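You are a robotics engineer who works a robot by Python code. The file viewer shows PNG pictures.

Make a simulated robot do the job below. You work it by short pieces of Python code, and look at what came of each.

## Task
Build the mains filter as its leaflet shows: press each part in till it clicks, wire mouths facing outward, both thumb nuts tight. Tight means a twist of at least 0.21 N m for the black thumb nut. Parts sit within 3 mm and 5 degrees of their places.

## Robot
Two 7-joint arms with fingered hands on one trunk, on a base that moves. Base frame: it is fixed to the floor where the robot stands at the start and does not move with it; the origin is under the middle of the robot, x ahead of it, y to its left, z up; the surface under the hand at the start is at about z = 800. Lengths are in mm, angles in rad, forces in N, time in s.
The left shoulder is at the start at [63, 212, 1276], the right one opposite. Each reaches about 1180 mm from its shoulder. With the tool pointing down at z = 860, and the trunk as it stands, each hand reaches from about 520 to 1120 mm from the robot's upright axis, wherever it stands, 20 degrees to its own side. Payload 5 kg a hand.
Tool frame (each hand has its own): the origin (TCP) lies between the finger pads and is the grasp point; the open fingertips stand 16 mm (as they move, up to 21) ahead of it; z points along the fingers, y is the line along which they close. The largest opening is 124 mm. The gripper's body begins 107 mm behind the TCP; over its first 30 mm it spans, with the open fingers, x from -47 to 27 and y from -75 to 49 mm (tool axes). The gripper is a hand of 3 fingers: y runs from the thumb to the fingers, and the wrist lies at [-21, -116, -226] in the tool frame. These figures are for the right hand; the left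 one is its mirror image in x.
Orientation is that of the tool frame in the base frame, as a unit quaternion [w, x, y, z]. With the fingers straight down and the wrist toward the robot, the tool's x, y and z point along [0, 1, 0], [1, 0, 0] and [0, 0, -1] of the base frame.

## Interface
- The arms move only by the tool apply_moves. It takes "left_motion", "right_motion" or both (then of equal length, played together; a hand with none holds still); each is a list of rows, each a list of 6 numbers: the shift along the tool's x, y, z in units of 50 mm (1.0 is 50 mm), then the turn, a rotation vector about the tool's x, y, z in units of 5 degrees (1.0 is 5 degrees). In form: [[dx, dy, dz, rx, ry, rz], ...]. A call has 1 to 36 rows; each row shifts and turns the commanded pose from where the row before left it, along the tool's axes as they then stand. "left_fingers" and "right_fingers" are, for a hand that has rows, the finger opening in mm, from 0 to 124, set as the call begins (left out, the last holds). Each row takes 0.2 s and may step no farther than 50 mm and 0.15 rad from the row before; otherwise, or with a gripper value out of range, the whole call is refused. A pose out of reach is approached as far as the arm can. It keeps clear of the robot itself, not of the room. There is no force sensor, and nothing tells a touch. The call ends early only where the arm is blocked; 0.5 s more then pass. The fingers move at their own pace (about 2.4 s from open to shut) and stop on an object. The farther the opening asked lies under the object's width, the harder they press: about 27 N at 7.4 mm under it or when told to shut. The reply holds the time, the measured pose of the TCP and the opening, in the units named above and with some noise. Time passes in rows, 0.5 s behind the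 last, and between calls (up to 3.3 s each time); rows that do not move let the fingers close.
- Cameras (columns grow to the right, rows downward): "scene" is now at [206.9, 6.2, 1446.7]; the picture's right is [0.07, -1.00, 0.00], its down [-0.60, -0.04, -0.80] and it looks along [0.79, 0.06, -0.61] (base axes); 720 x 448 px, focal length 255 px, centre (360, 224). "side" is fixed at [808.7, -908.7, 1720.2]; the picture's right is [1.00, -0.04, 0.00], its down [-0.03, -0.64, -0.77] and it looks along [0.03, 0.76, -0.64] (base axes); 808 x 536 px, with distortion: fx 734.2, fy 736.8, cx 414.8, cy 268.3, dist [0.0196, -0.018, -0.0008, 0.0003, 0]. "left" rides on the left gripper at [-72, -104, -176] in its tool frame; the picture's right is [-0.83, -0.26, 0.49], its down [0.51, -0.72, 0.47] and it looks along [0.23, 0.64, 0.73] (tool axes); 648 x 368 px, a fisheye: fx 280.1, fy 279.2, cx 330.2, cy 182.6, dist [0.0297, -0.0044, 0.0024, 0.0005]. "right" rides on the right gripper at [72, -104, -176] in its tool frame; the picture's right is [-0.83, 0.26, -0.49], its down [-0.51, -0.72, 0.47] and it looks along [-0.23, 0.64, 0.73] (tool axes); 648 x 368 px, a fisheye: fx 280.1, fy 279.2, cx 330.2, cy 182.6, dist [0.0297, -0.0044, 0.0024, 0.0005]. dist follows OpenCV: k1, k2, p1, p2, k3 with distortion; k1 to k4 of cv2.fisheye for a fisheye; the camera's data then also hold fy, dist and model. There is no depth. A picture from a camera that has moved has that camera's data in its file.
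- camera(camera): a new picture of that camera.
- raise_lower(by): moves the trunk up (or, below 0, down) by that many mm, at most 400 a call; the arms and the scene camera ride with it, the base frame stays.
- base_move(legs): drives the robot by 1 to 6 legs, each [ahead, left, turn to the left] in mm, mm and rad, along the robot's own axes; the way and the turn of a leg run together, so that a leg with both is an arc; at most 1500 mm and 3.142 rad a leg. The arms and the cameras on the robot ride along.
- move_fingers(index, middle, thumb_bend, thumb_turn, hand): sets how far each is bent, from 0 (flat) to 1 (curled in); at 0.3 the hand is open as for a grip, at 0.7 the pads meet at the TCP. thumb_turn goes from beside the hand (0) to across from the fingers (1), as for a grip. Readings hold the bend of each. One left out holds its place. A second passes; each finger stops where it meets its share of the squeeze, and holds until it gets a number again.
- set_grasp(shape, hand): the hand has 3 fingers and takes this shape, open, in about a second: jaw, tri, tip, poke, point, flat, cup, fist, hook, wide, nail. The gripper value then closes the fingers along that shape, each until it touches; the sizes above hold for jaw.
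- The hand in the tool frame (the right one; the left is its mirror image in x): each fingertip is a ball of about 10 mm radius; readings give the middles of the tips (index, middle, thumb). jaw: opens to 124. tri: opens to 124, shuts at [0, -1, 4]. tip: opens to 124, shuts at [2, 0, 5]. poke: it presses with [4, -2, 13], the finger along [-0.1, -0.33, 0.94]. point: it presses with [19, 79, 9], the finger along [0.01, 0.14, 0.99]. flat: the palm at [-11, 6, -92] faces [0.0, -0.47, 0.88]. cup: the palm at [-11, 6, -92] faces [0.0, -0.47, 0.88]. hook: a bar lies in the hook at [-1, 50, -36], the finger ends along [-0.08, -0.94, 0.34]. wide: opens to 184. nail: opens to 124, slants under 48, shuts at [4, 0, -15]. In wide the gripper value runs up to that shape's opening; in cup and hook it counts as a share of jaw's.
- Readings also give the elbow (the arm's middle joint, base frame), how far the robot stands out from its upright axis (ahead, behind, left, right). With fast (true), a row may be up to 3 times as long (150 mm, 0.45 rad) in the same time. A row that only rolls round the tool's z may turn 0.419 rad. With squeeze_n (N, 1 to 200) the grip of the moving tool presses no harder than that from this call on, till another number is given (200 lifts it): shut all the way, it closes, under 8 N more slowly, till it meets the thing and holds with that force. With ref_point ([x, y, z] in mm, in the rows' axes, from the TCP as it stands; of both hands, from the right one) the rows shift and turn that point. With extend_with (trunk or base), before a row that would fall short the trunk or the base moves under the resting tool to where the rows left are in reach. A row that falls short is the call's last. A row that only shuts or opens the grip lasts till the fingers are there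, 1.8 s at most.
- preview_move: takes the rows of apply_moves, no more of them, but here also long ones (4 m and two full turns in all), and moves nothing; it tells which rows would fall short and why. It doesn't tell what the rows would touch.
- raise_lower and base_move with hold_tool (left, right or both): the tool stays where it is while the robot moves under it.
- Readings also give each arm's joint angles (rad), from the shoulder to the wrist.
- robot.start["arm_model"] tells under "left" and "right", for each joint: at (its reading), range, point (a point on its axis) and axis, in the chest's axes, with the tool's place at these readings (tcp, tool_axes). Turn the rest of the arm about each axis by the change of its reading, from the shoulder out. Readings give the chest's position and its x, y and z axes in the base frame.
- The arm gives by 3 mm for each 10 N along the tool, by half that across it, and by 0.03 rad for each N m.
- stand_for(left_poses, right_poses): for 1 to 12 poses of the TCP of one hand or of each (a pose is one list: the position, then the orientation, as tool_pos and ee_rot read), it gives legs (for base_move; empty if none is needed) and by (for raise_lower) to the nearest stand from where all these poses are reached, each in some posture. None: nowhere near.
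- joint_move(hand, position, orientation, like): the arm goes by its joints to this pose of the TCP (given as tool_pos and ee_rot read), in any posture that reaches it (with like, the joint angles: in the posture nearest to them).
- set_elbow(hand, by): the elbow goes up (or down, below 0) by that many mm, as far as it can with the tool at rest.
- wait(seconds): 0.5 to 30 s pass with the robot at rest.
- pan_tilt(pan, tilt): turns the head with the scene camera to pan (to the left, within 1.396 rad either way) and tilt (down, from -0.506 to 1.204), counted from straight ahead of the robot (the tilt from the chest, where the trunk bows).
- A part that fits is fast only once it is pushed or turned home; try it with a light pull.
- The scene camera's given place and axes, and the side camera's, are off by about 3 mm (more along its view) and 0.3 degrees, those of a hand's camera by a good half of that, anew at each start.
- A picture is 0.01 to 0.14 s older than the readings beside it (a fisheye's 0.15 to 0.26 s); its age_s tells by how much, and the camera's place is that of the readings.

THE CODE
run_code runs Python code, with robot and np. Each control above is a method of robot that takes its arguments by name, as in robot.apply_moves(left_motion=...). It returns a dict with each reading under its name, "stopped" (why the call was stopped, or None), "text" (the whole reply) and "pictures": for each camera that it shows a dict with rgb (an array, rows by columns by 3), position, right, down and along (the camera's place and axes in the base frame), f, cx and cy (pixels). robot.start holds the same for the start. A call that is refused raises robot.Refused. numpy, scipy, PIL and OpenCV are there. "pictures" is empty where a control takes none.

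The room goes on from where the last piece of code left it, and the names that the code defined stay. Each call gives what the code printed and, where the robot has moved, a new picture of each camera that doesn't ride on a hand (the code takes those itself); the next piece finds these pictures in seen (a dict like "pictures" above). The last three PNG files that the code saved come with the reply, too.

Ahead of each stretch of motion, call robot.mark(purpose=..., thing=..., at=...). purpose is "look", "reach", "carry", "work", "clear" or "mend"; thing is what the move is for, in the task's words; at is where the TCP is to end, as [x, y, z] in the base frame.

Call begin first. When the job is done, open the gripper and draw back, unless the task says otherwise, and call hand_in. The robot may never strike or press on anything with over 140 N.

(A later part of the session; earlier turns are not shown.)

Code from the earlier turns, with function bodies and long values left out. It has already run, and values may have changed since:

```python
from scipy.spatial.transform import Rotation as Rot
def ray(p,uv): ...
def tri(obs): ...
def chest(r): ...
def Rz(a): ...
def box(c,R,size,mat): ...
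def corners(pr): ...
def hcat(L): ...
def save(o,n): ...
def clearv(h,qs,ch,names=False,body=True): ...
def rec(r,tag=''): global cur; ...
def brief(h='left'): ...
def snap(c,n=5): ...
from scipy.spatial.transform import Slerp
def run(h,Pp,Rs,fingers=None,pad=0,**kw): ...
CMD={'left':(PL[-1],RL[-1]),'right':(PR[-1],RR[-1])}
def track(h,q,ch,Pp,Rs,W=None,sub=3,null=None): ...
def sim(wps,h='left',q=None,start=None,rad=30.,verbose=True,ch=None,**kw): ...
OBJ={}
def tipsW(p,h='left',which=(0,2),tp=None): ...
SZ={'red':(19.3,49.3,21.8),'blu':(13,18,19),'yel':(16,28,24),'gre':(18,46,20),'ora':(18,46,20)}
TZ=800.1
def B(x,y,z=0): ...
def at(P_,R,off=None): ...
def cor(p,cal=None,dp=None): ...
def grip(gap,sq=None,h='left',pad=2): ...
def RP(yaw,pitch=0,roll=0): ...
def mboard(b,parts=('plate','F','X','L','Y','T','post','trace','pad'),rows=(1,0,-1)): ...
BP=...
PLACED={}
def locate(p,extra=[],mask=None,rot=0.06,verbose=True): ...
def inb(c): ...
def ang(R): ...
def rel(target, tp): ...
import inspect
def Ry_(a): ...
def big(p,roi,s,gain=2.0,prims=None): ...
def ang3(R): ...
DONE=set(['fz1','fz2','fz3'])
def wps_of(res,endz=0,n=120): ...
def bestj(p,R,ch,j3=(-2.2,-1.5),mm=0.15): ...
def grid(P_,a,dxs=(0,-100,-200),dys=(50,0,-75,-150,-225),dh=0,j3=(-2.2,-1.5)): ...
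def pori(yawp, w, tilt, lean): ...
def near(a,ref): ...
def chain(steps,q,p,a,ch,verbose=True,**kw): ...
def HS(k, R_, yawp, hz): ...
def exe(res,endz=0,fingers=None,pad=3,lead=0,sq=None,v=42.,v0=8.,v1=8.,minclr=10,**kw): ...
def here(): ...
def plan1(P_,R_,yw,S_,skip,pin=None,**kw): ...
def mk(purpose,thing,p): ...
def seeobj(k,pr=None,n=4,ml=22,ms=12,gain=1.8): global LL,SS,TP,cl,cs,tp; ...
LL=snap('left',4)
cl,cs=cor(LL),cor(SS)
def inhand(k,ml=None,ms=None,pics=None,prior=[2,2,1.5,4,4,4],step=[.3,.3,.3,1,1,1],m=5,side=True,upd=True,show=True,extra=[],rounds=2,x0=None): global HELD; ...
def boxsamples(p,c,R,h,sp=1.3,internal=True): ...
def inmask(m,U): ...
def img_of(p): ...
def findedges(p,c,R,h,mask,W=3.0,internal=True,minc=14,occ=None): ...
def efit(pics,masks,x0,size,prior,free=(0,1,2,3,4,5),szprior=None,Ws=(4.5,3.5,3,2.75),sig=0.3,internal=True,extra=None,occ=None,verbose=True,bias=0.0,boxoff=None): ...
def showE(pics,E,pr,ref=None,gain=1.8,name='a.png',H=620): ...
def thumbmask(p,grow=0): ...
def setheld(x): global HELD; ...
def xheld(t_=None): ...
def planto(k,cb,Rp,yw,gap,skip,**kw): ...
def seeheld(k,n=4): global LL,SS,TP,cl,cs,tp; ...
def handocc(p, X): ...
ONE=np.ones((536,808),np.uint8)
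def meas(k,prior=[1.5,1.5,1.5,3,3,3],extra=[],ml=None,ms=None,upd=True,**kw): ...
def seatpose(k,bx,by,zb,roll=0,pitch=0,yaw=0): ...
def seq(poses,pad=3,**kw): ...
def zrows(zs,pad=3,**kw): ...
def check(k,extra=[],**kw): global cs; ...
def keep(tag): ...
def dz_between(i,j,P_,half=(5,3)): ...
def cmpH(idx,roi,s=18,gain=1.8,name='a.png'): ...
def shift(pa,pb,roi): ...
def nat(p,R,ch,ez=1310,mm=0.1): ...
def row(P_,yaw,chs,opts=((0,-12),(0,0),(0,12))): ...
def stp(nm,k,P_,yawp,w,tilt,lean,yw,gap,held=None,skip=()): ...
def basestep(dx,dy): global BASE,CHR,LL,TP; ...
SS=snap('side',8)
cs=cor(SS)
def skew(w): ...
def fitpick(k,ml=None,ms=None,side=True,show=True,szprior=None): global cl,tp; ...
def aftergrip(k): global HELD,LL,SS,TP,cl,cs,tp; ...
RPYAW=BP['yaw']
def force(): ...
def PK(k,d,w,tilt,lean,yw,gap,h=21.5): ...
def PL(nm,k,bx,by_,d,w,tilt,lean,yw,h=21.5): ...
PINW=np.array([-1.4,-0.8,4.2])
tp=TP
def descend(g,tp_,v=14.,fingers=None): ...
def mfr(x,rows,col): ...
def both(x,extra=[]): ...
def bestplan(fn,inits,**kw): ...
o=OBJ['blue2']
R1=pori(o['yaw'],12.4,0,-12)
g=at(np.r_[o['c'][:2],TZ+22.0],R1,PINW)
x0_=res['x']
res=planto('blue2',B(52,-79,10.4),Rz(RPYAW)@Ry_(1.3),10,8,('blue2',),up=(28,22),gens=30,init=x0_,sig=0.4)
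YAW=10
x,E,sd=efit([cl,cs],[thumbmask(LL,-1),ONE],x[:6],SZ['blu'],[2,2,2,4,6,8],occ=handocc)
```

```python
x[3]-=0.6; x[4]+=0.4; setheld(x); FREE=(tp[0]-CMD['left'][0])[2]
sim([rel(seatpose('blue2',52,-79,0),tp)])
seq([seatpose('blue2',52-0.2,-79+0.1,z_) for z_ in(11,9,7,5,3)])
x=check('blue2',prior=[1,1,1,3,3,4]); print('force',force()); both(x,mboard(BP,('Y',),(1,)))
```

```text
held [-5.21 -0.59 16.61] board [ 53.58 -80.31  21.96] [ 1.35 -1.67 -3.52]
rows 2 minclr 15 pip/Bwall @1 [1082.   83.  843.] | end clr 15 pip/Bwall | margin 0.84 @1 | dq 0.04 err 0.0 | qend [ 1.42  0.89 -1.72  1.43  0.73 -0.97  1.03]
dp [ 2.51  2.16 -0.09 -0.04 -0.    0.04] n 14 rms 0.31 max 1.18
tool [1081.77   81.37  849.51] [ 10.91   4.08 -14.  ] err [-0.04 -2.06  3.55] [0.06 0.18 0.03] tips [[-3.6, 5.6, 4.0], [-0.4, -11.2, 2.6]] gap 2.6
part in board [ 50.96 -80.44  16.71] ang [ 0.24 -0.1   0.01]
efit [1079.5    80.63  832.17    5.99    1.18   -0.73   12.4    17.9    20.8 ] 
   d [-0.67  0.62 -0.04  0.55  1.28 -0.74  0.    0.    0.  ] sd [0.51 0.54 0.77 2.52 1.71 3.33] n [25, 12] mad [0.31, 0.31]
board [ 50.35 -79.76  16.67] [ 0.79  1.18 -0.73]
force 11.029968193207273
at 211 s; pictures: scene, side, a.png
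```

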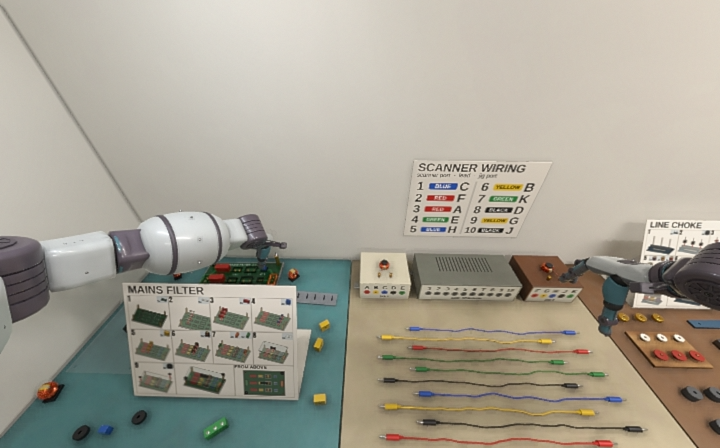

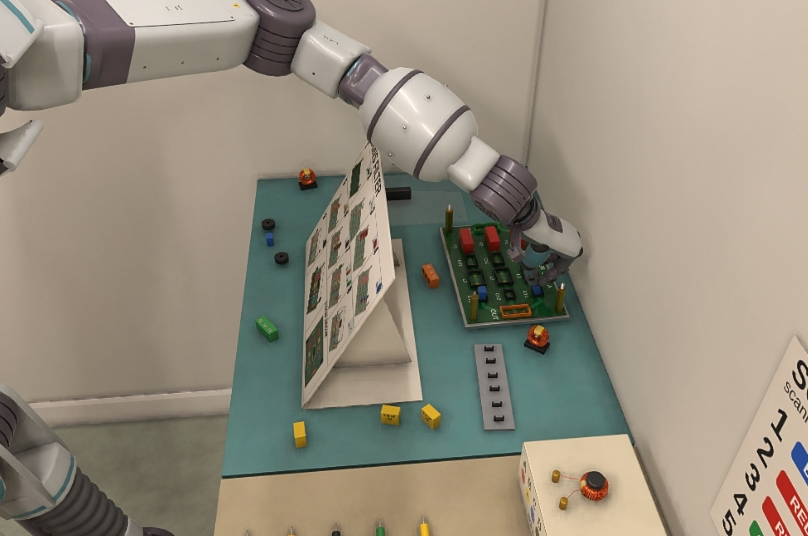

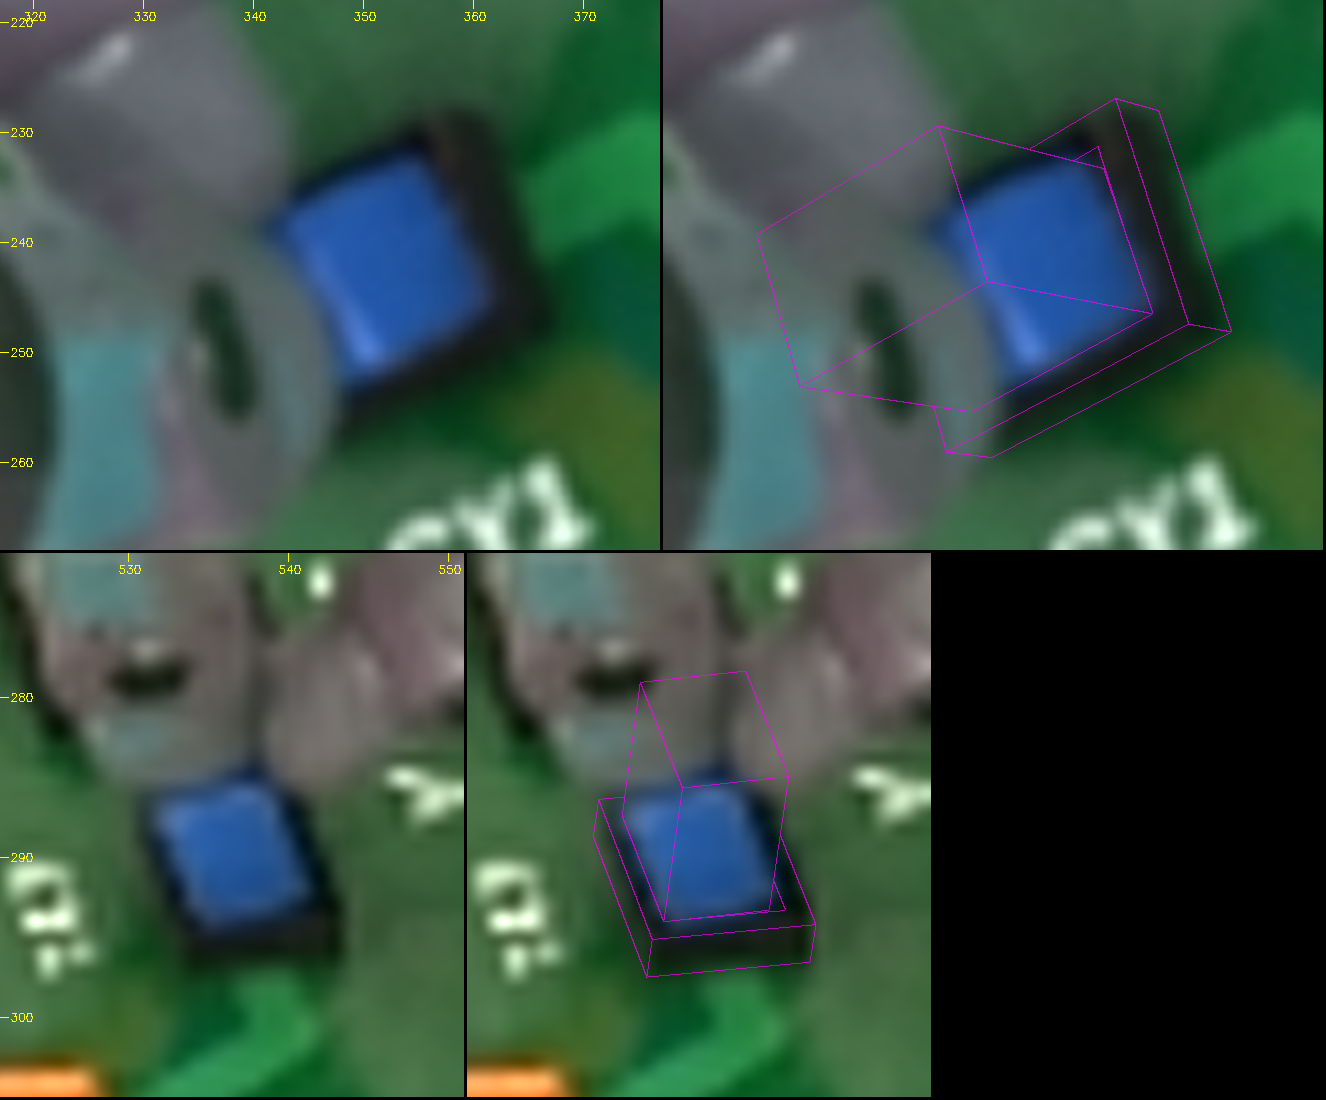

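```python
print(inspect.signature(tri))
prs=[((354.6,231.6),(541.6,292.8)),((361.6,245.2),(535,294.4)),((342,238),(538.3,285)),((350,253.2),(531.4,286))]
for a,b in prs:
    X=tri([cl,cs],[a,b]) if 0 else None
    d1=ray(cl,np.array([a]))[0]; d2=ray(cs,np.array([b]))[0]; t=np.linalg.lstsq(np.c_[d1,-d2],cs['position']-cl['position'],rcond=None)[0]
    A=cl['position']+t[0]*d1; Bq=cs['position']+t[1]*d2; print(inb(A).round(1),inb(Bq).round(1))
print('tips',[inb(t).round(1) for t in tipsW(LL,tp=tp)],inb(tp[0]))
save(hcat([big(cl,(315,205,385,275),11,2.4),big(cs,(518,268,552,302),22,2.4)]),'a.png')
C=snap('scene',6); save(big(cor(C),(255,235,305,290),14,2.0),'b.png')
```

```text
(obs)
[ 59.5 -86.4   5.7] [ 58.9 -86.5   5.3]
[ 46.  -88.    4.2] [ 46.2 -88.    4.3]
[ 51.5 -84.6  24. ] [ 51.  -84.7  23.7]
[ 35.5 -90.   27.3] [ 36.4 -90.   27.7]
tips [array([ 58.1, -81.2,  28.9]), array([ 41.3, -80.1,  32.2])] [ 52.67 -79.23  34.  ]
at 211 s; pictures: a.png, b.png
```

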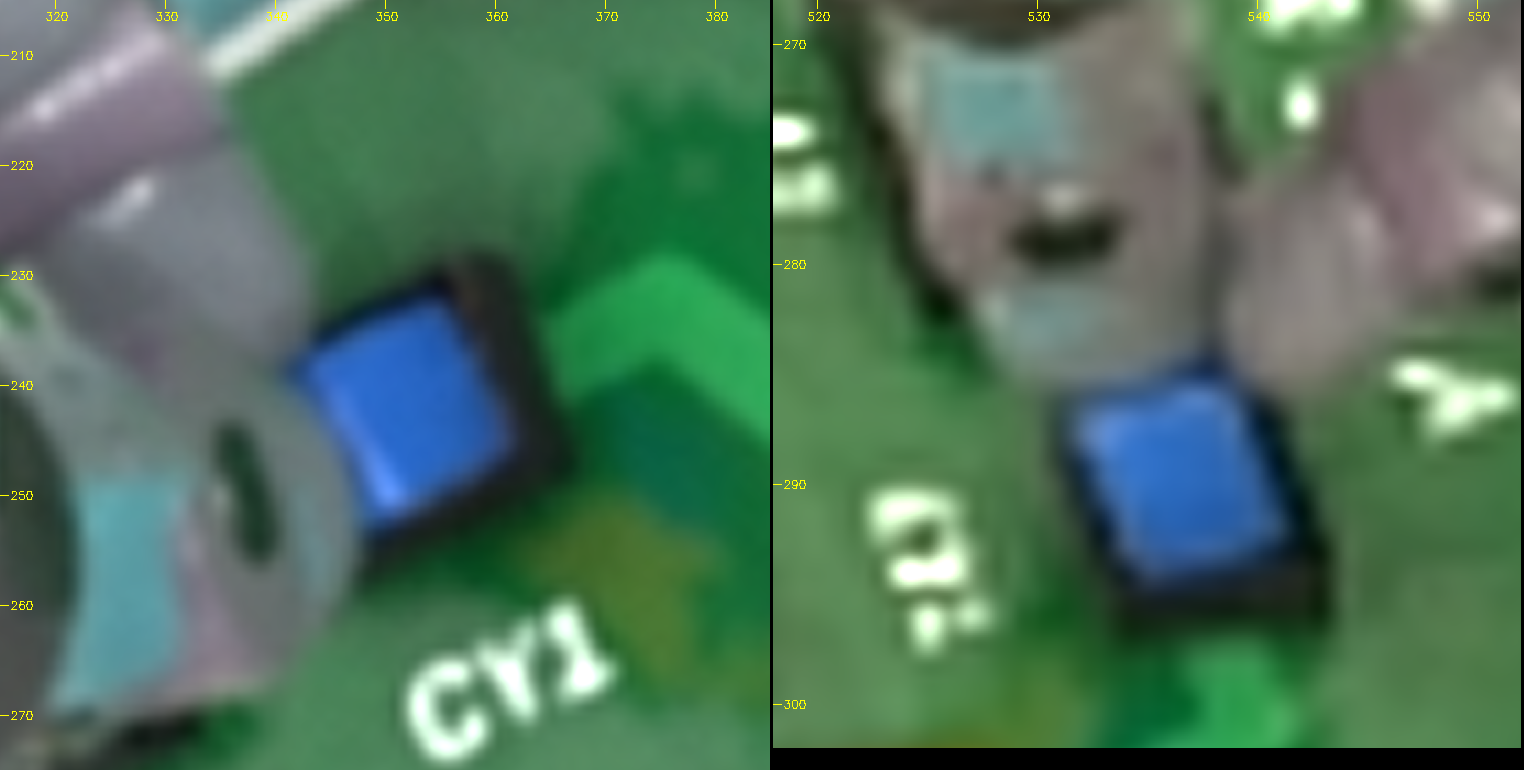

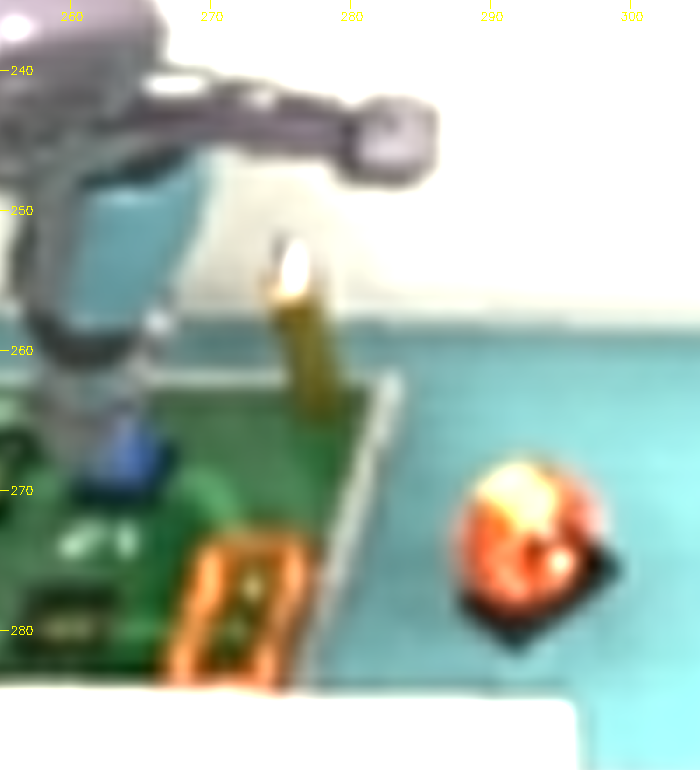

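```python
Rp=Rz(BP['yaw'])@Ry_(-24); x0=np.r_[B(48.3,-79,13.5),Rot.from_matrix(Rp).as_euler('ZXY',degrees=True)]
x,E,sd=efit([cl,cs],[thumbmask(LL,-2),ONE],x0,SZ['blu'],[2,1,2,4,6,8],occ=handocc); print(inb(x[:3]),ang(RP(*x[3:6])))
hp=[box(x[:3],RP(*x[3:6]),x[6:],'p')]; print(np.array([inb(c) for c in corners(hp[0])]).round(1))
both(x,mboard(BP,('Y',),(1,)))
```

```text
efit [1077.1    81.22  830.25    5.76    1.36  -22.79   12.4    17.9    20.8 ] 
   d [-0.29  0.02  1.25  0.55  1.36  1.21  0.    0.    0.  ] sd [0.65 0.77 1.14 3.21 4.9  2.51] n [20, 9] mad [0.23, 0.13]
[ 48.01 -78.95  14.75] [  0.55   1.36 -22.79]
[[ 46.4 -87.6   2.5]
 [ 38.4 -88.2  21.7]
 [ 46.2 -69.7   3. ]
 [ 38.2 -70.3  22.1]
 [ 57.8 -87.6   7.4]
 [ 49.8 -88.2  26.5]
 [ 57.7 -69.7   7.8]
 [ 49.6 -70.3  26.9]]
at 211 s; pictures: a.png
```

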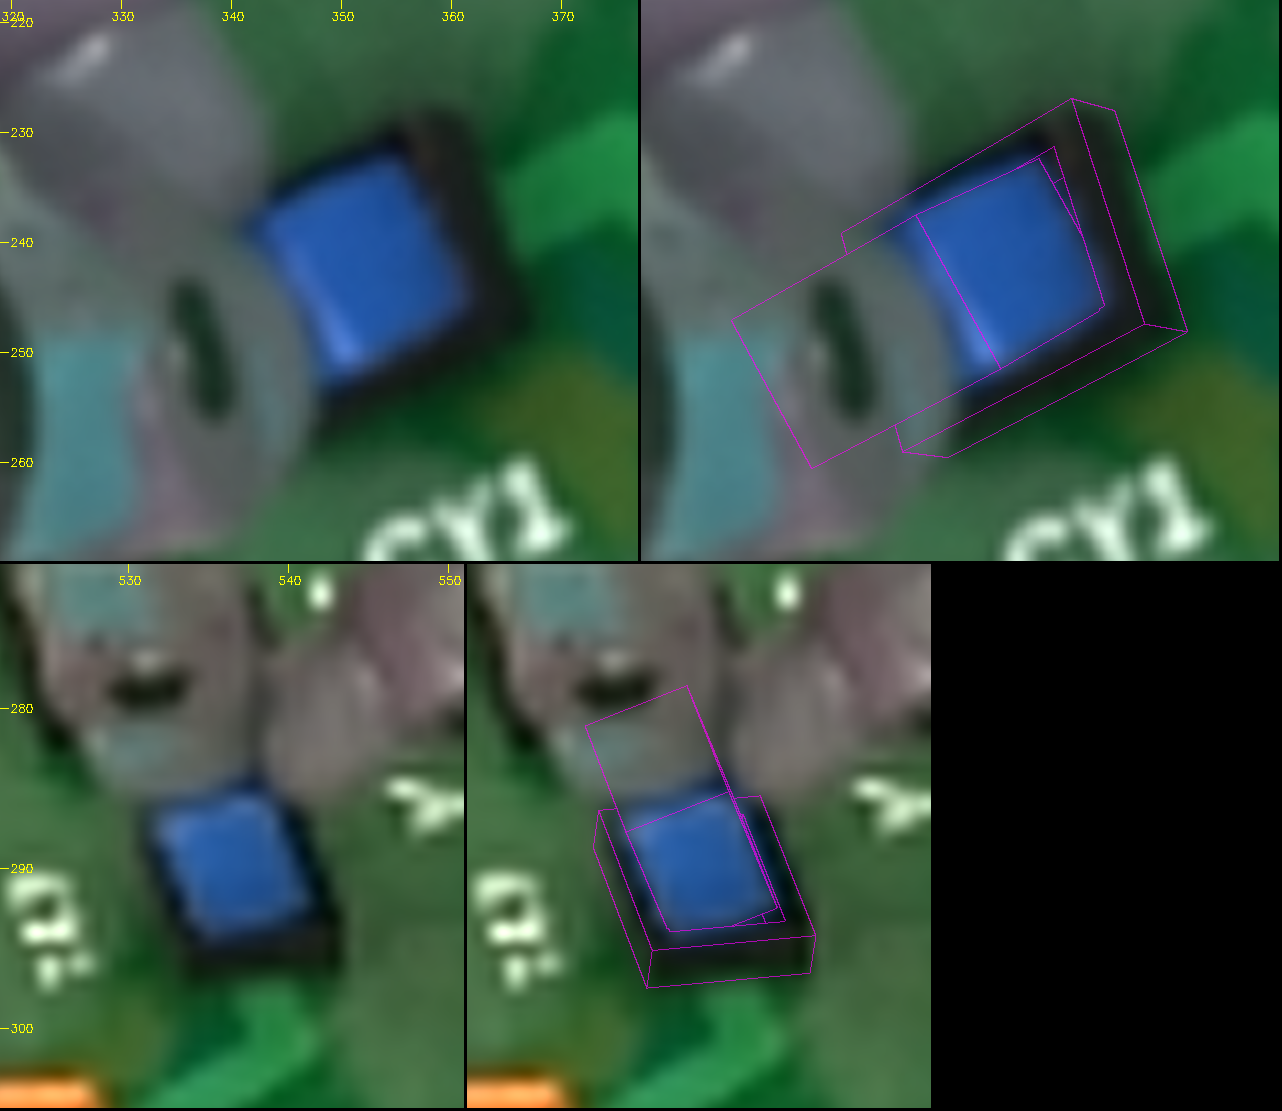

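```python
mk('mend','blue capacitor',CMD['left'][0]+[0,0,12])
zrows([2,4.5,7,10,13],pad=3)
seeheld(None); locate(SS,verbose=False); cs=cor(SS)
save(hcat([big(cl,(315,205,385,275),11,2.4),big(cs,(518,268,552,302),22,2.4)]),'a.png')
```

```text
dp [ 1.66  1.08 -0.06  0.02 -0.02  0.06] n 14 rms 0.29 max 1.18
tool [1082.57   82.85  858.96] [ 10.89   3.95 -14.15] err [ 0.77 -0.58 -0.  ] [ 0.04  0.04 -0.12] tips [[-4.5, 4.7, 4.5], [0.1, -8.2, 2.1]] gap 1.1
at 213 s; pictures: scene, side, a.png
```

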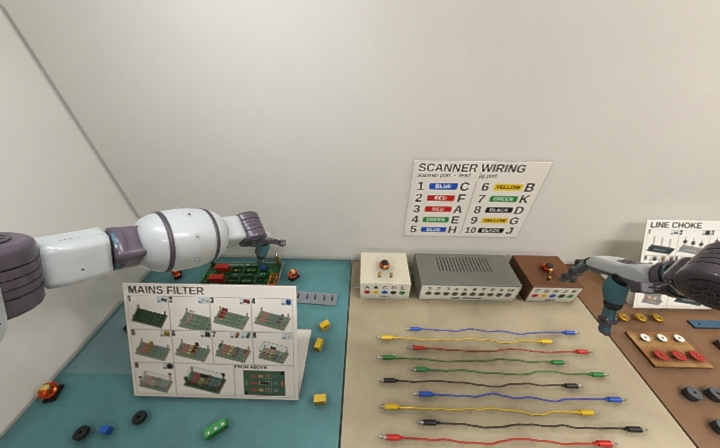

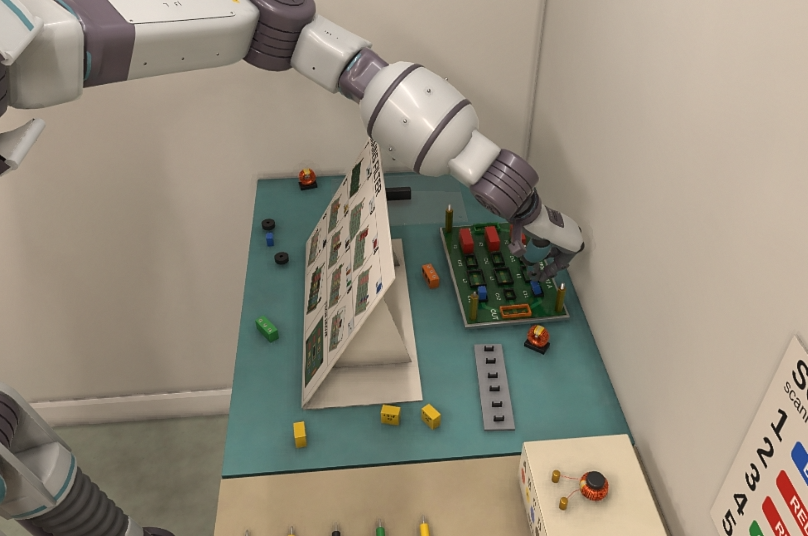

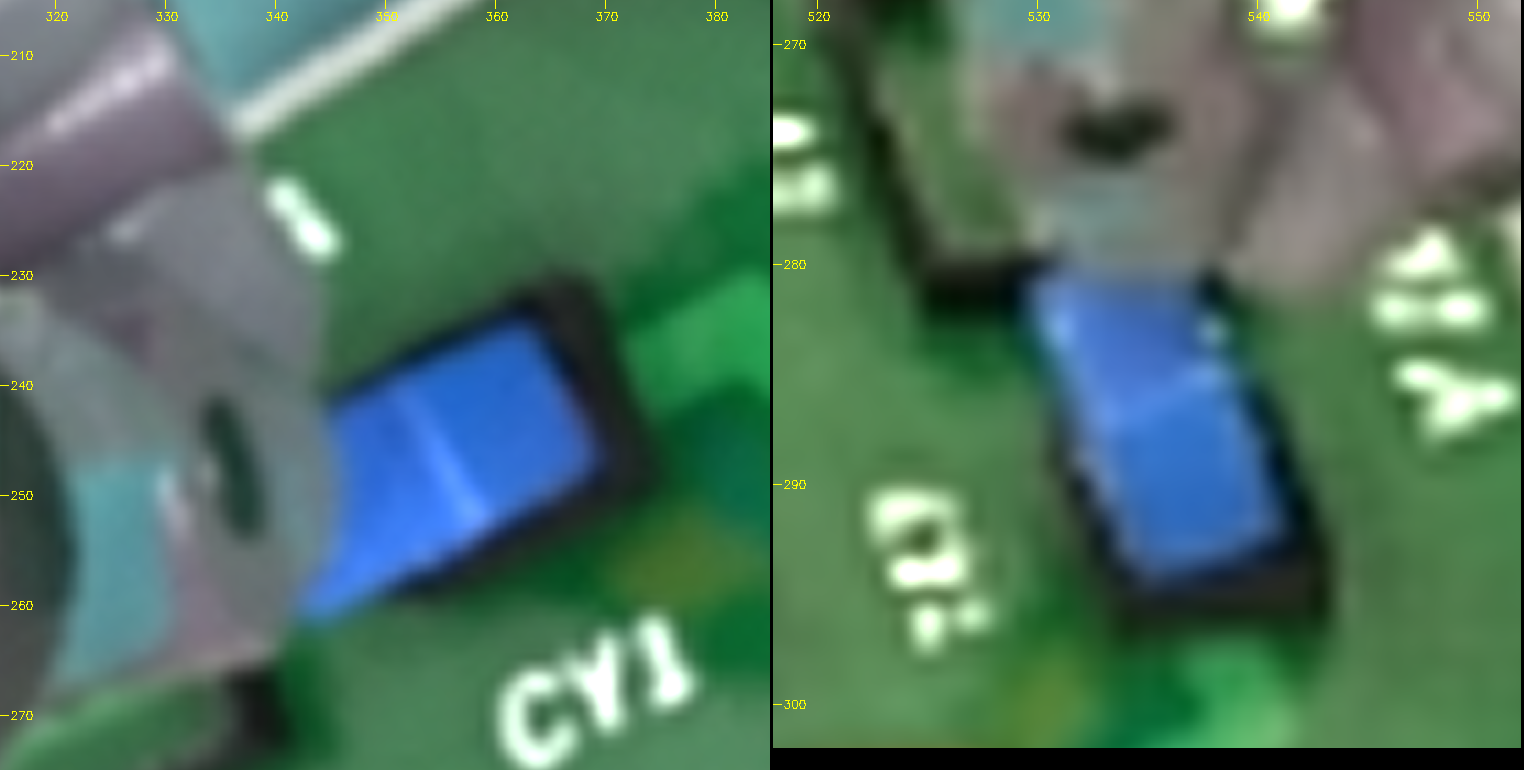

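```python
x,E,sd=efit([cl,cs],[thumbmask(LL,-2),ONE],x[:6],SZ['blu'],[2,1,2,4,6,8],occ=handocc); print(inb(x[:3]),ang(RP(*x[3:6])))
hp=[box(x[:3],RP(*x[3:6]),x[6:],'p')]; print(np.array([inb(c) for c in corners(hp[0])]).round(1))
both(x,mboard(BP,('Y',),(1,)))
for tl,ln in((0,0),(1,0),(0,-6),(1,-6),(1,-12)):
    g=at(B(52,-79,23.2),pori(BP['yaw'],12.4,tl,ln),PINW); print(tl,ln,end=' '); sim([rel((g[0]+[0,0,-4],g[1]),tp)])
```

```text
efit [1076.86   81.07  830.95    6.25    1.83  -22.06   12.4    17.9    20.8 ] 
   d [-0.24 -0.14  0.71  0.49  0.47  0.73  0.    0.    0.  ] sd [0.43 0.66 1.06 1.52 1.52 1.36] n [38, 10] mad [0.11, 0.12]
[ 47.76 -79.07  15.45] [  1.05   1.83 -22.06]
[[ 46.1 -87.7   3.2]
 [ 38.3 -88.4  22.5]
 [ 45.8 -69.8   3.8]
 [ 37.9 -70.5  23. ]
 [ 57.6 -87.6   7.9]
 [ 49.8 -88.4  27.1]
 [ 57.2 -69.7   8.4]
 [ 49.4 -70.5  27.7]]
0 0 rows 4 minclr -2 bulge/leaflet @3 [1081.   84.  839.] | end clr -2 bulge/leaflet | margin 0.85 @0 | dq 0.09 err 0.0 | qend [ 1.36  0.98 -1.68  1.46  0.76 -0.72  1.12]
1 0 rows 4 minclr 1 bulge/leaflet @3 [1081.   84.  839.] | end clr 1 bulge/leaflet | margin 0.85 @0 | dq 0.08 err 0.0 | qend [ 1.37  0.97 -1.68  1.45  0.79 -0.73  1.09]
0 -6 rows 3 minclr 0 bulge/leaflet @2 [1081.   83.  839.] | end clr 0 bulge/leaflet | margin 0.84 @0 | dq 0.07 err 0.0 | qend [ 1.38  0.95 -1.7   1.47  0.67 -0.82  1.15]
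1 -6 rows 3 minclr 4 bulge/leaflet @2 [1081.   83.  839.] | end clr 4 bulge/leaflet | margin 0.84 @0 | dq 0.07 err 0.0 | qend [ 1.38  0.95 -1.7   1.46  0.7  -0.83  1.12]
1 -12 rows 2 minclr 5 bulge/leaflet @1 [1081.   83.  839.] | end clr 5 bulge/leaflet | margin 0.84 @0 | dq 0.06 err 0.0 | qend [ 1.4   0.92 -1.72  1.47  0.63 -0.92  1.14]
at 213 s; pictures: a.png
```

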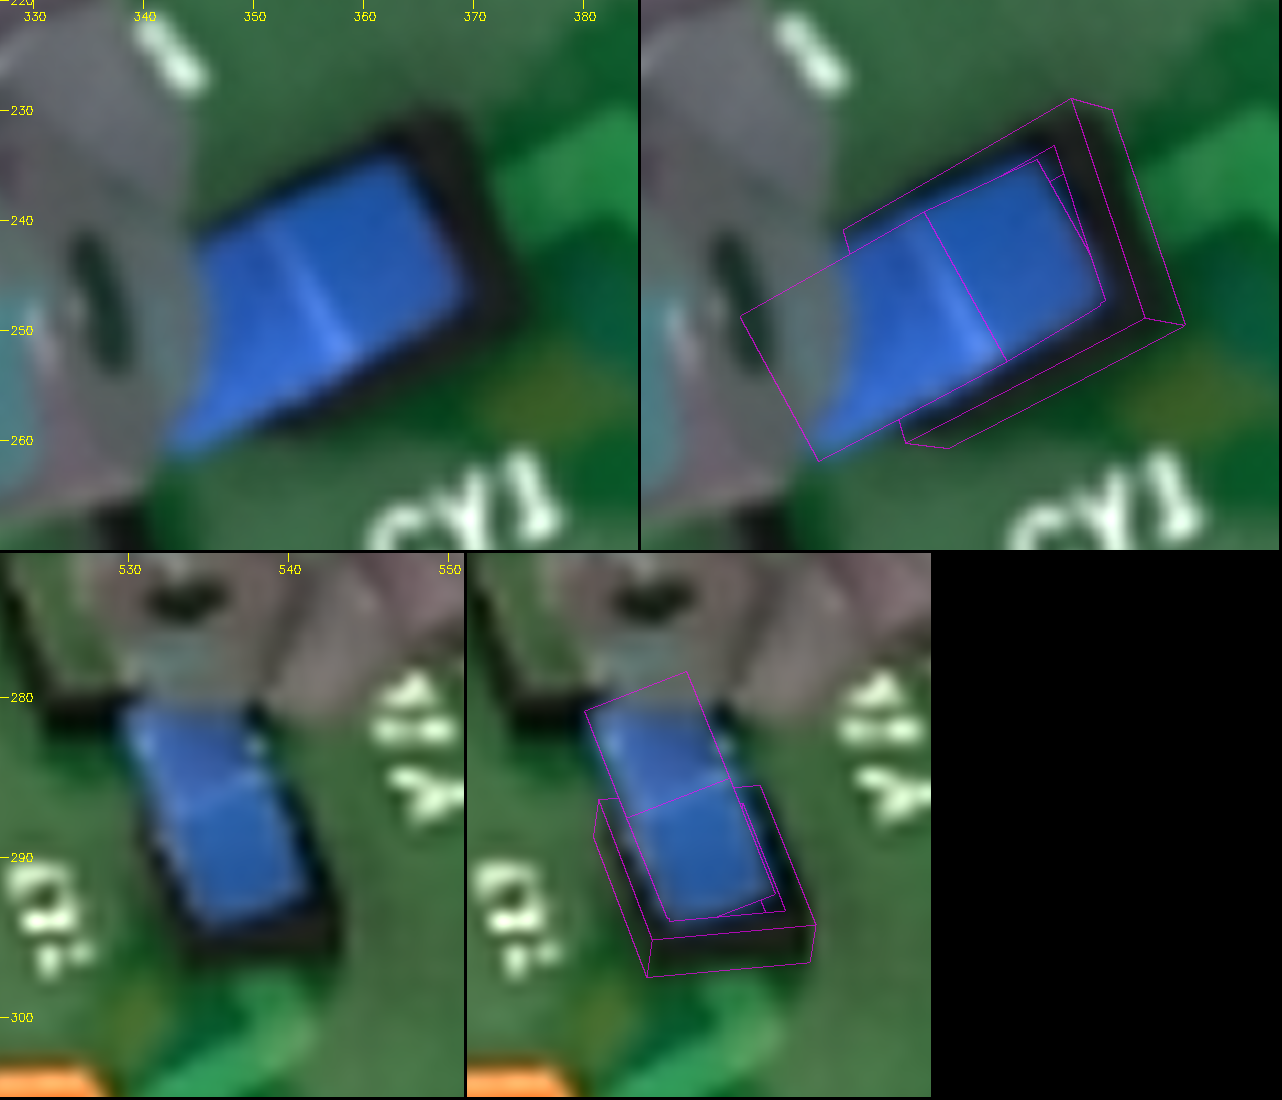

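```python
r=rec(robot.set_elbow(hand='left',by=60),'elbow'); brief()
seeheld(None)
g=at(B(52,-79,22.6),pori(BP['yaw'],12.4,0.5,-6),PINW); print(inb(g[0])); qs,c,mg=sim([rel((g[0]+[0,0,-4],g[1]),tp)])
```

```text
t 214.6 stop None | left [1081.6, 83.5, 857.7] gap 0.2 q [ 1.66  0.85 -2.07  1.45  0.83 -0.87  1.17] E [662.4, 212.7, 1325.6] clr 14 pip/Bwall chest [308.9, -338.8, 1372.3]
dp [ 0.79 -0.53 -1.51 -0.03 -0.03  0.07] n 14 rms 0.32 max 1.28
tool [1081.98   82.54  858.8 ] [ 10.92   3.97 -14.07] err [ 0.18 -0.88 -0.16] [ 0.08  0.07 -0.04] tips [[-4.5, 4.7, 4.5], [-0.5, -7.9, 1.9]] gap 0.2
[ 52.69 -77.97  26.93]
rows 3 minclr 16 pip/Bwall @0 [1082.   83.  852.] | end clr 18 pip/Bwall | margin 0.50 @0 | dq 0.06 err 0.0 | qend [ 1.6   0.91 -2.03  1.47  0.72 -0.73  1.3 ]
at 215 s; pictures: scene, side
```

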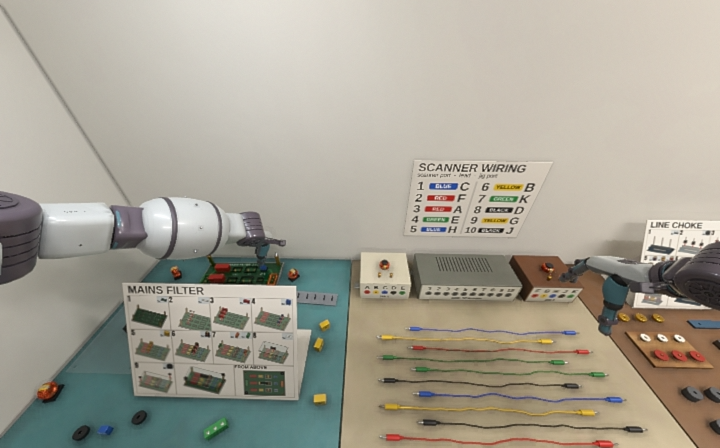

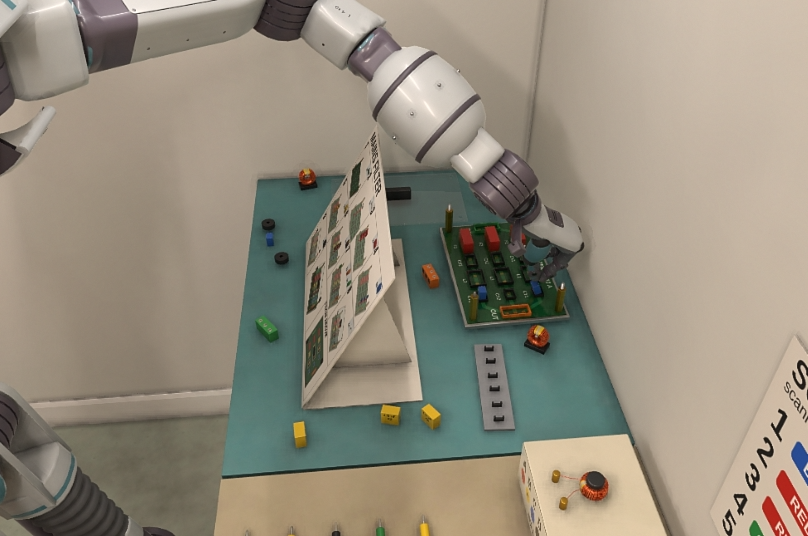

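```python
import inspect
names=[n for n,v in globals().items() if callable(v) and getattr(v,'__module__',None) in (None,'__main__','builtins') or inspect.isfunction(v)]
out=[]
for n in names:
    v=globals()[n]
    if inspect.isfunction(v):
        try: out.append(n+str(inspect.signature(v)))
        except Exception as e: pass
print('; '.join(out))
print(brief())
print(g, tp, YAW, DONE, PLACED.keys() if hasattr(PLACED,'keys') else PLACED)
```

```text
grab(c, n=1); KD(p); Rc(p); proj(p, X); ray(p, uv); onz(p, uv, z); tri(obs); crop(p, x0, y0, x1, y1, s, name, pts=None, grid=True, gain=1.0); planeview(p, O, U, V, w, h, s, name=None, gain=1.0); topview(p, x0, x1, y0, y1, z, s, name=None, gain=1.0, pts=None, st=None); fk_chest(h, q); fk(h, q, ch); chest(r); lines(h); rv(a, t); dec3(a1, a2, a3, M); wrap(a); ik(h, p, R, ch, n=72); R_of(q); Q_of(R); Rz(a); Rx(a); Ry(a); ori(yaw, tilt=0, lean=0); d_poly(P2, poly); d_leaf(X); d_box(X, c, hs, R=array([[1., 0., 0.],
       [0., 1., 0.],
       [0., 0., 1.]])); d_env(X); spheres(h, q, ch); clear(h, q, ch); margin(h, q); best(h, p, R, ch, n=48, mm=0.12); mkch(x, y, hd=0, dz=0); B(x, y, z=0); least_squares(fun, x0, jac='2-point', bounds=(-inf, inf), method='trf', ftol=1e-08, xtol=1e-08, gtol=1e-08, x_scale=None, loss='linear', f_scale=1.0, diff_step=None, tr_solver=None, tr_options=None, jac_sparsity=None, max_nfev=None, verbose=0, args=(), kwargs=None, callback=None, workers=None); box(c, R, size, mat); cyl(c, R, r, L, mat); sph(c, r, mat); corners(pr); roi_of(p, prims, m=6); gn(fun, x0, step, prior=None, it=8, after=None, verbose=False); fit(pics, model, x0, step, prior=None, it=8, m=6, masks=None, ss=3, roiprims=None, k=14.0, verbose=False, rounds=2); show(Vs, prims, name=None, S=260, gain=1.2, both=True); labels_full(V2, prims);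 overlay(p, prims, roi=None, s=None, name=None, gain=1.3, m=10, both=True, S=420); hcat(L); vcat(L); save(o, n); tile(L, n); mbox(x); mchoke(x); mnut(x); fkv(h, qs, ch); sphv(h, qs, ch); clearv(h, qs, ch, names=False, body=True); addT(n, p, opts); evalstand(s, h); onplane(p, uv, O, n); d_prism(Y, poly, y0, y1); fb(b); pair(h, ch, pp, pyaw, sp, syaw, axes=(0,), tilts=(0, 12), leans=(0, -15, 15), sym=True); wrapd(a); fp(o); listp(nm, p, R, ch, h='left', cmin=15, n=36); pathclear(h, qs, ch, verbose=True); cands(h, p, R, ch, n=144, mm=0.08); rec(r, tag=''); brief(h='left'); snap(c, n=5); toolpose(p); ypl(R); rdist(A, B_); dense(start, wps, rad=30.0); timing(Pp, Rr, v=40.0, w=0.135, v0=12.0, v1=8.0, acc=12.0, n=None); torows(start, Pp, Rs); plan(h, wps, rad=30.0, **kw); run(h, Pp, Rs, fingers=None, pad=0, **kw); go(wps, h='left', fingers=None, pad=0, rad=30.0, sq=None, **kw); PL(nm, k, bx, by_, d, w, tilt, lean, yw, h=21.5); jac(h, q, ch); track(h, q, ch, Pp, Rs, W=None, sub=3, null=None); sim(wps, h='left', q=None, start=None, rad=30.0, verbose=True, ch=None, **kw); cor(p, cal=None, dp=None); _tp(p); shift(pa, pb, roi); obs2d(p, prims, c, mask=None, m=4, k=20.0, search=0); mfuse(c, R, r=5.15, L=38.0, cap=9.0); mrack(x); pm(k, c=None, R=None); BA(OBS, extra=None, verbose=True); tipsW(p, h='left', which=(0, 2), tp=None); anchors(cal, X); polymask(p, polys, base=None); mk(purpose, thing, p); frame(o, R, w, l, t, hh, mat); mboard(b, parts=('plate', 'F', 'X', 'L', 'Y', 'T', 'post', 'trace', 'pad'), rows=(1, 0, -1)); fitd(pics, model, d, keys, steps=None, **kw); handmask(p, grow=0); _sphv(h, qs, ch); at(P_, R, off=None); look(name='a.png', prims=None, n=4, side=True, roi=(270, 170, 400, 300), gain=1.5, sroi=None); f(h, p, R, ch, n=72); moved(p, d); _cor(p, cal=None); grip(gap, sq=None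, h='left', pad=2); shiftof(a, b, roi); sync(); turn(p0, p1, a0, a1, n=6); RP(yaw, pitch=0, roll=0); ell(shape, cs_); two(pr, ref=None, sl=12, ss=20, ml=10, ms=7, gain=2.0); textmask(p, b, grow=1); locate(p, extra=[], mask=None, rot=0.06, verbose=True); tpose(p); toolfor(c, Rp, held=None); heldpr(k, tp, held=None); sockets(b); sockviews(q, names=None, minvis=0.6, mask=None, ss=2); mhold(b, rows); fun(x); bview(p, x0, x1, y0, y1, s, z=0, gain=1.0); hits(p, prims, X); occl(); marks(p, extra=[], mask=None, dbg=None); lmpos(n, col, tx); BA2(extra=None, verbose=True); inb(c); ang(R); rel(target, tp); state(k, tp=None); view(k, rows=(-1,), parts=('F',), n=3, S=430, gain=2.0, m=14, name='a.png'); fitheld(k, pics, masks, x0=None, step=[0.3, 0.3, 0.3, 1, 1, 0], prior=[0.5, 0.5, 0.5, 1.5, None, None], m=4); about(pose, c, Q); refit(k, pics, masks=None, zfix=True, m=4); chat(dx, dy, dh=0, dz=0); byj3(p, R, ch, j3s=(-1.9, -2.1, -2.3)); replay(i, wps_fn, **kw); pin_prims(tp_); Ry_(a); big(p, roi, s, gain=2.0, prims=None); bsN(k, n); oriv(A); ang3(R); trackv(q0, ch, P_, R_, sub=2, h='left'); lowobs(skip=()); d_low(X, O); tipsph(gap, held=None); heldsph(k, held=None); evalpath(P_, A_, q0, ch, S_, O, cdes=25, ldes=14, nl=(0, 0)); inb_v(X); optpath(p0, a0, p1, a1, q0, ch, S_, skip=(), up=(25, 25), init=None, gens=40, pop=48, cdes=28, ldes=16, seed=0, nv=2, qgoal=None, verbose=True, sig=1.0); wps_of(res, endz=0, n=120); scr(P_, yaw, tilts=(0,), leans=(-20, -10, 0, 10, 20), ch=None, zoff=0); bestj(p, R, ch, j3=(-2.2, -1.5), mm=0.15); grid(P_, a, dxs=(0, -100, -200), dys=(50, 0, -75, -150, -225), dh=0, j3=(-2.2, -1.5)); skew(w); pori(yawp, w, tilt, lean); near(a, ref); chain(steps, q, p, a, ch, verbose=True, **kw); HS(k, R_, yawp, hz); exe(res, endz=0, fingers=None, pad=3, lead=0, sq=None,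 v=42.0, v0=8.0, v1=8.0, minclr=10, **kw); here(); plan1(P_, R_, yw, S_, skip, pin=None, **kw); seeobj(k, pr=None, n=4, ml=22, ms=12, gain=1.8); inhand(k, ml=None, ms=None, pics=None, prior=[2, 2, 1.5, 4, 4, 4], step=[0.3, 0.3, 0.3, 1, 1, 1], m=5, side=True, upd=True, show=True, extra=[], rounds=2, x0=None); map_coordinates(input, coordinates, output=None, order=3, mode='constant', cval=0.0, prefilter=True); boxsamples(p, c, R, h, sp=1.3, internal=True); inmask(m, U); img_of(p); findedges(p, c, R, h, mask, W=3.0, internal=True, minc=14, occ=None); efit(pics, masks, x0, size, prior, free=(0, 1, 2, 3, 4, 5), szprior=None, Ws=(4.5, 3.5, 3, 2.75), sig=0.3, internal=True, extra=None, occ=None, verbose=True, bias=0.0, boxoff=None); showE(pics, E, pr, ref=None, gain=1.8, name='a.png', H=620); thumbmask(p, grow=0); setheld(x); xheld(t_=None); planto(k, cb, Rp, yw, gap, skip, **kw); seeheld(k, n=4); handocc(p, X); meas(k, prior=[1.5, 1.5, 1.5, 3, 3, 3], extra=[], ml=None, ms=None, upd=True, **kw); seatpose(k, bx, by, zb, roll=0, pitch=0, yaw=0); seq(poses, pad=3, **kw); zrows(zs, pad=3, **kw); check(k, extra=[], **kw); keep(tag); dz_between(i, j, P_, half=(5, 3)); cmpH(idx, roi, s=18, gain=1.8, name='a.png'); nat(p, R, ch, ez=1310, mm=0.1); row(P_, yaw, chs, opts=((0, -12), (0, 0), (0, 12))); stp(nm, k, P_, yawp, w, tilt, lean, yw, gap, held=None, skip=()); basestep(dx, dy); fitpick(k, ml=None, ms=None, side=True, show=True, szprior=None); descend(g, tp_, v=14.0, fingers=None); aftergrip(k); force(); PK(k, d, w, tilt, lean, yw, gap, h=21.5); mfr(x, rows, col); both(x, extra=[]); bestplan(fn, inits, **kw)
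t 214.6 stop None | left [1081.6, 83.5, 857.7] gap 0.2 q [ 1.66  0.85 -2.07  1.45  0.83 -0.87  1.17] E [662.4, 212.7, 1325.6] clr 14 pip/Bwall chest [308.9, -338.8, 1372.3]
None
(array([1081.67,   82.62,  842.43]), array([[-0.19,  0.98, -0.02],
       [ 0.98,  0.19,  0.1 ],
       [ 0.1 ,  0.  , -0.99]])) (array([1081.98,   82.54,  858.8 ]), array([[-0.17,  0.98, -0.11],
       [ 0.96,  0.19,  0.23],
       [ 0.24, -0.07, -0.97]])) 10 {'red1', 'red2', 'fz3', 'fz2', 'fz1', 'blue1', 'red3'} dict_keys(['F3', 'F2', 'F1', 'CY3'])
at 215 s; pictures: none, as the robot has not moved
```

```python
seeheld(None)
xb=np.r_[B(47.8,-79.1,15.5),BP['yaw'],0,-22,SZ['blu']]
both(xb)
```

```text
dp [ 0.78 -0.51 -1.53 -0.03 -0.03  0.07] n 14 rms 0.32 max 1.26
tool [1081.99   82.56  858.78] [ 10.92   3.97 -14.07] err [ 0.18 -0.87 -0.18] [ 0.07  0.07 -0.04] tips [[-4.5, 4.7, 4.5], [-0.5, -7.9, 1.9]] gap 0.2
at 215 s; pictures: a.png
```

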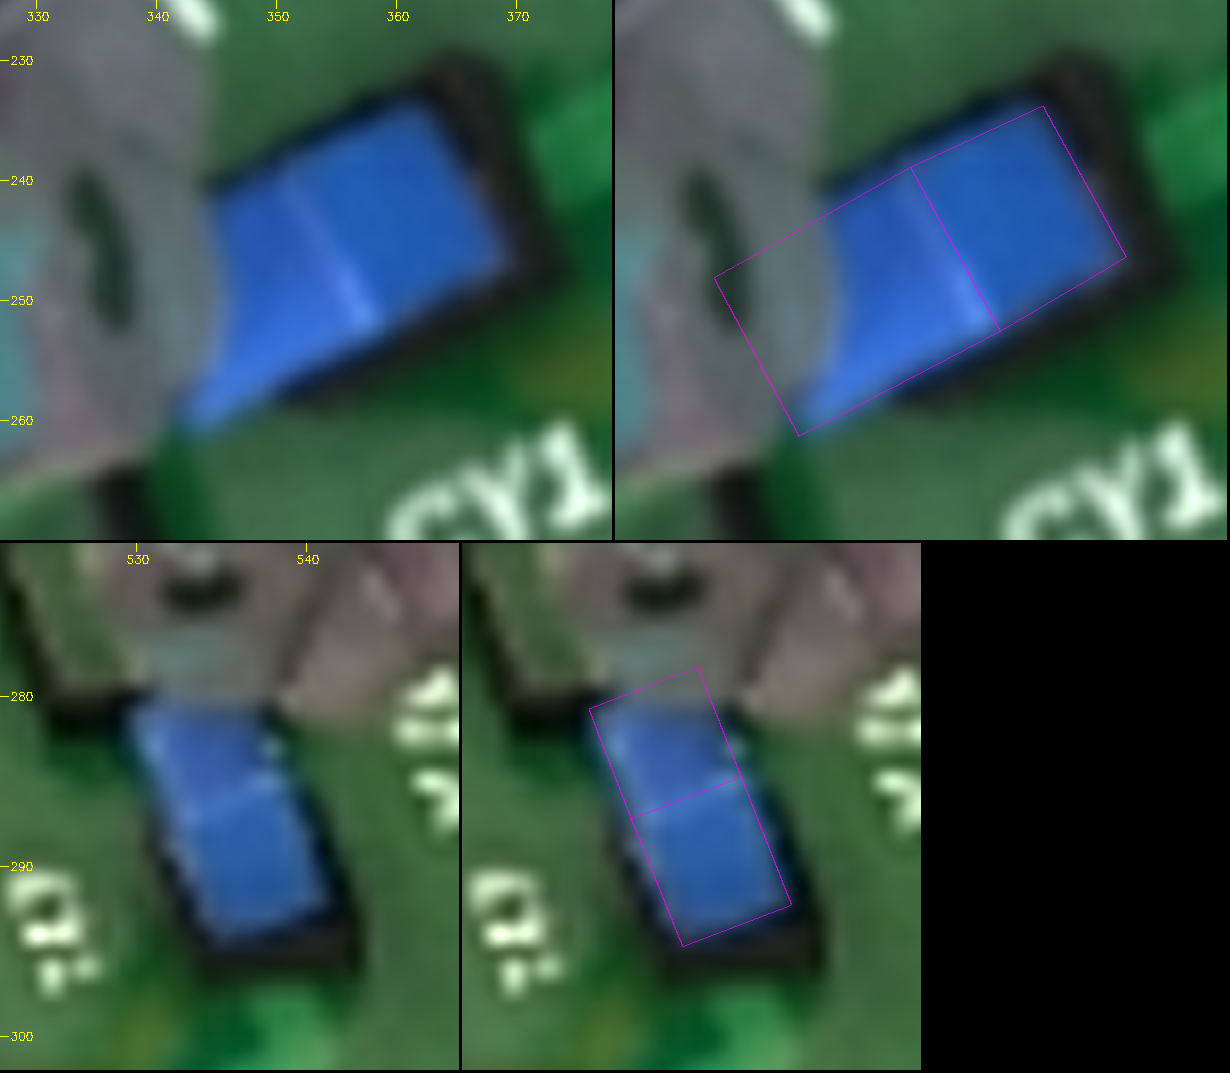

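```python
print(ang3(g[1]), g[0], inb(g[0]))
t=rel(g,tp); p0,R0=CMD['left']
Sl=Slerp([0,1],Rot.from_matrix([R0,t[1]]))
fr=[0.25,0.55,0.85,1,1,1,1]; zf=[-0.03,-0.03,0.05,0.3,0.6,0.85,1]
Pp=[np.r_[p0[:2]+(t[0]-p0)[:2]*f_,p0[2]+(t[0]-p0)[2]*z_] for f_,z_ in zip(fr,zf)]; Rs=Sl(fr).as_matrix()
ch=chest(cur); qs=track('left',cur['left_joint angles'],ch,np.array(Pp),Rs); c,nm=clearv('left',qs,ch,True); print(c.round(0),nm[c.argmin()],qs[-1])
assert c.min()>10
mk('mend','blue capacitor',g[0])
run('left',Pp,Rs,fingers=35,pad=3); brief(); YAW=ang3(g[1])[0]
seeheld(None); print('vs goal',tp[0]-g[0]); both(xb)
```

```text
[11.2  -0.13 -6.02] [1081.67   82.62  842.43] [ 52.69 -77.97  26.93]
[16. 17. 18. 18. 18. 18. 18.] pip/Bwall [ 1.6   0.91 -2.03  1.47  0.73 -0.73  1.29]
t 216.6 stop None | left [1081.5, 82.9, 843.2] gap 33.9 q [ 1.59  0.92 -2.02  1.47  0.73 -0.73  1.28] E [635.6, 232.8, 1309.7] clr 18 pip/Bwall chest [308.8, -339.0, 1372.2]
dp [ 1.7   0.94 -0.93 -0.03  0.    0.02] n 13 rms 0.37 max 1.34
tool [1082.22   82.52  843.04] [11.   -0.14 -5.91] err [ 0.74 -0.97  0.44] [-0.15  0.07  0.08] tips [[-1.0, 27.3, 5.8], [0.0, -28.6, 2.5]] gap 33.9
vs goal [ 0.55 -0.1   0.61]
at 217 s; pictures: scene, side, a.png
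```

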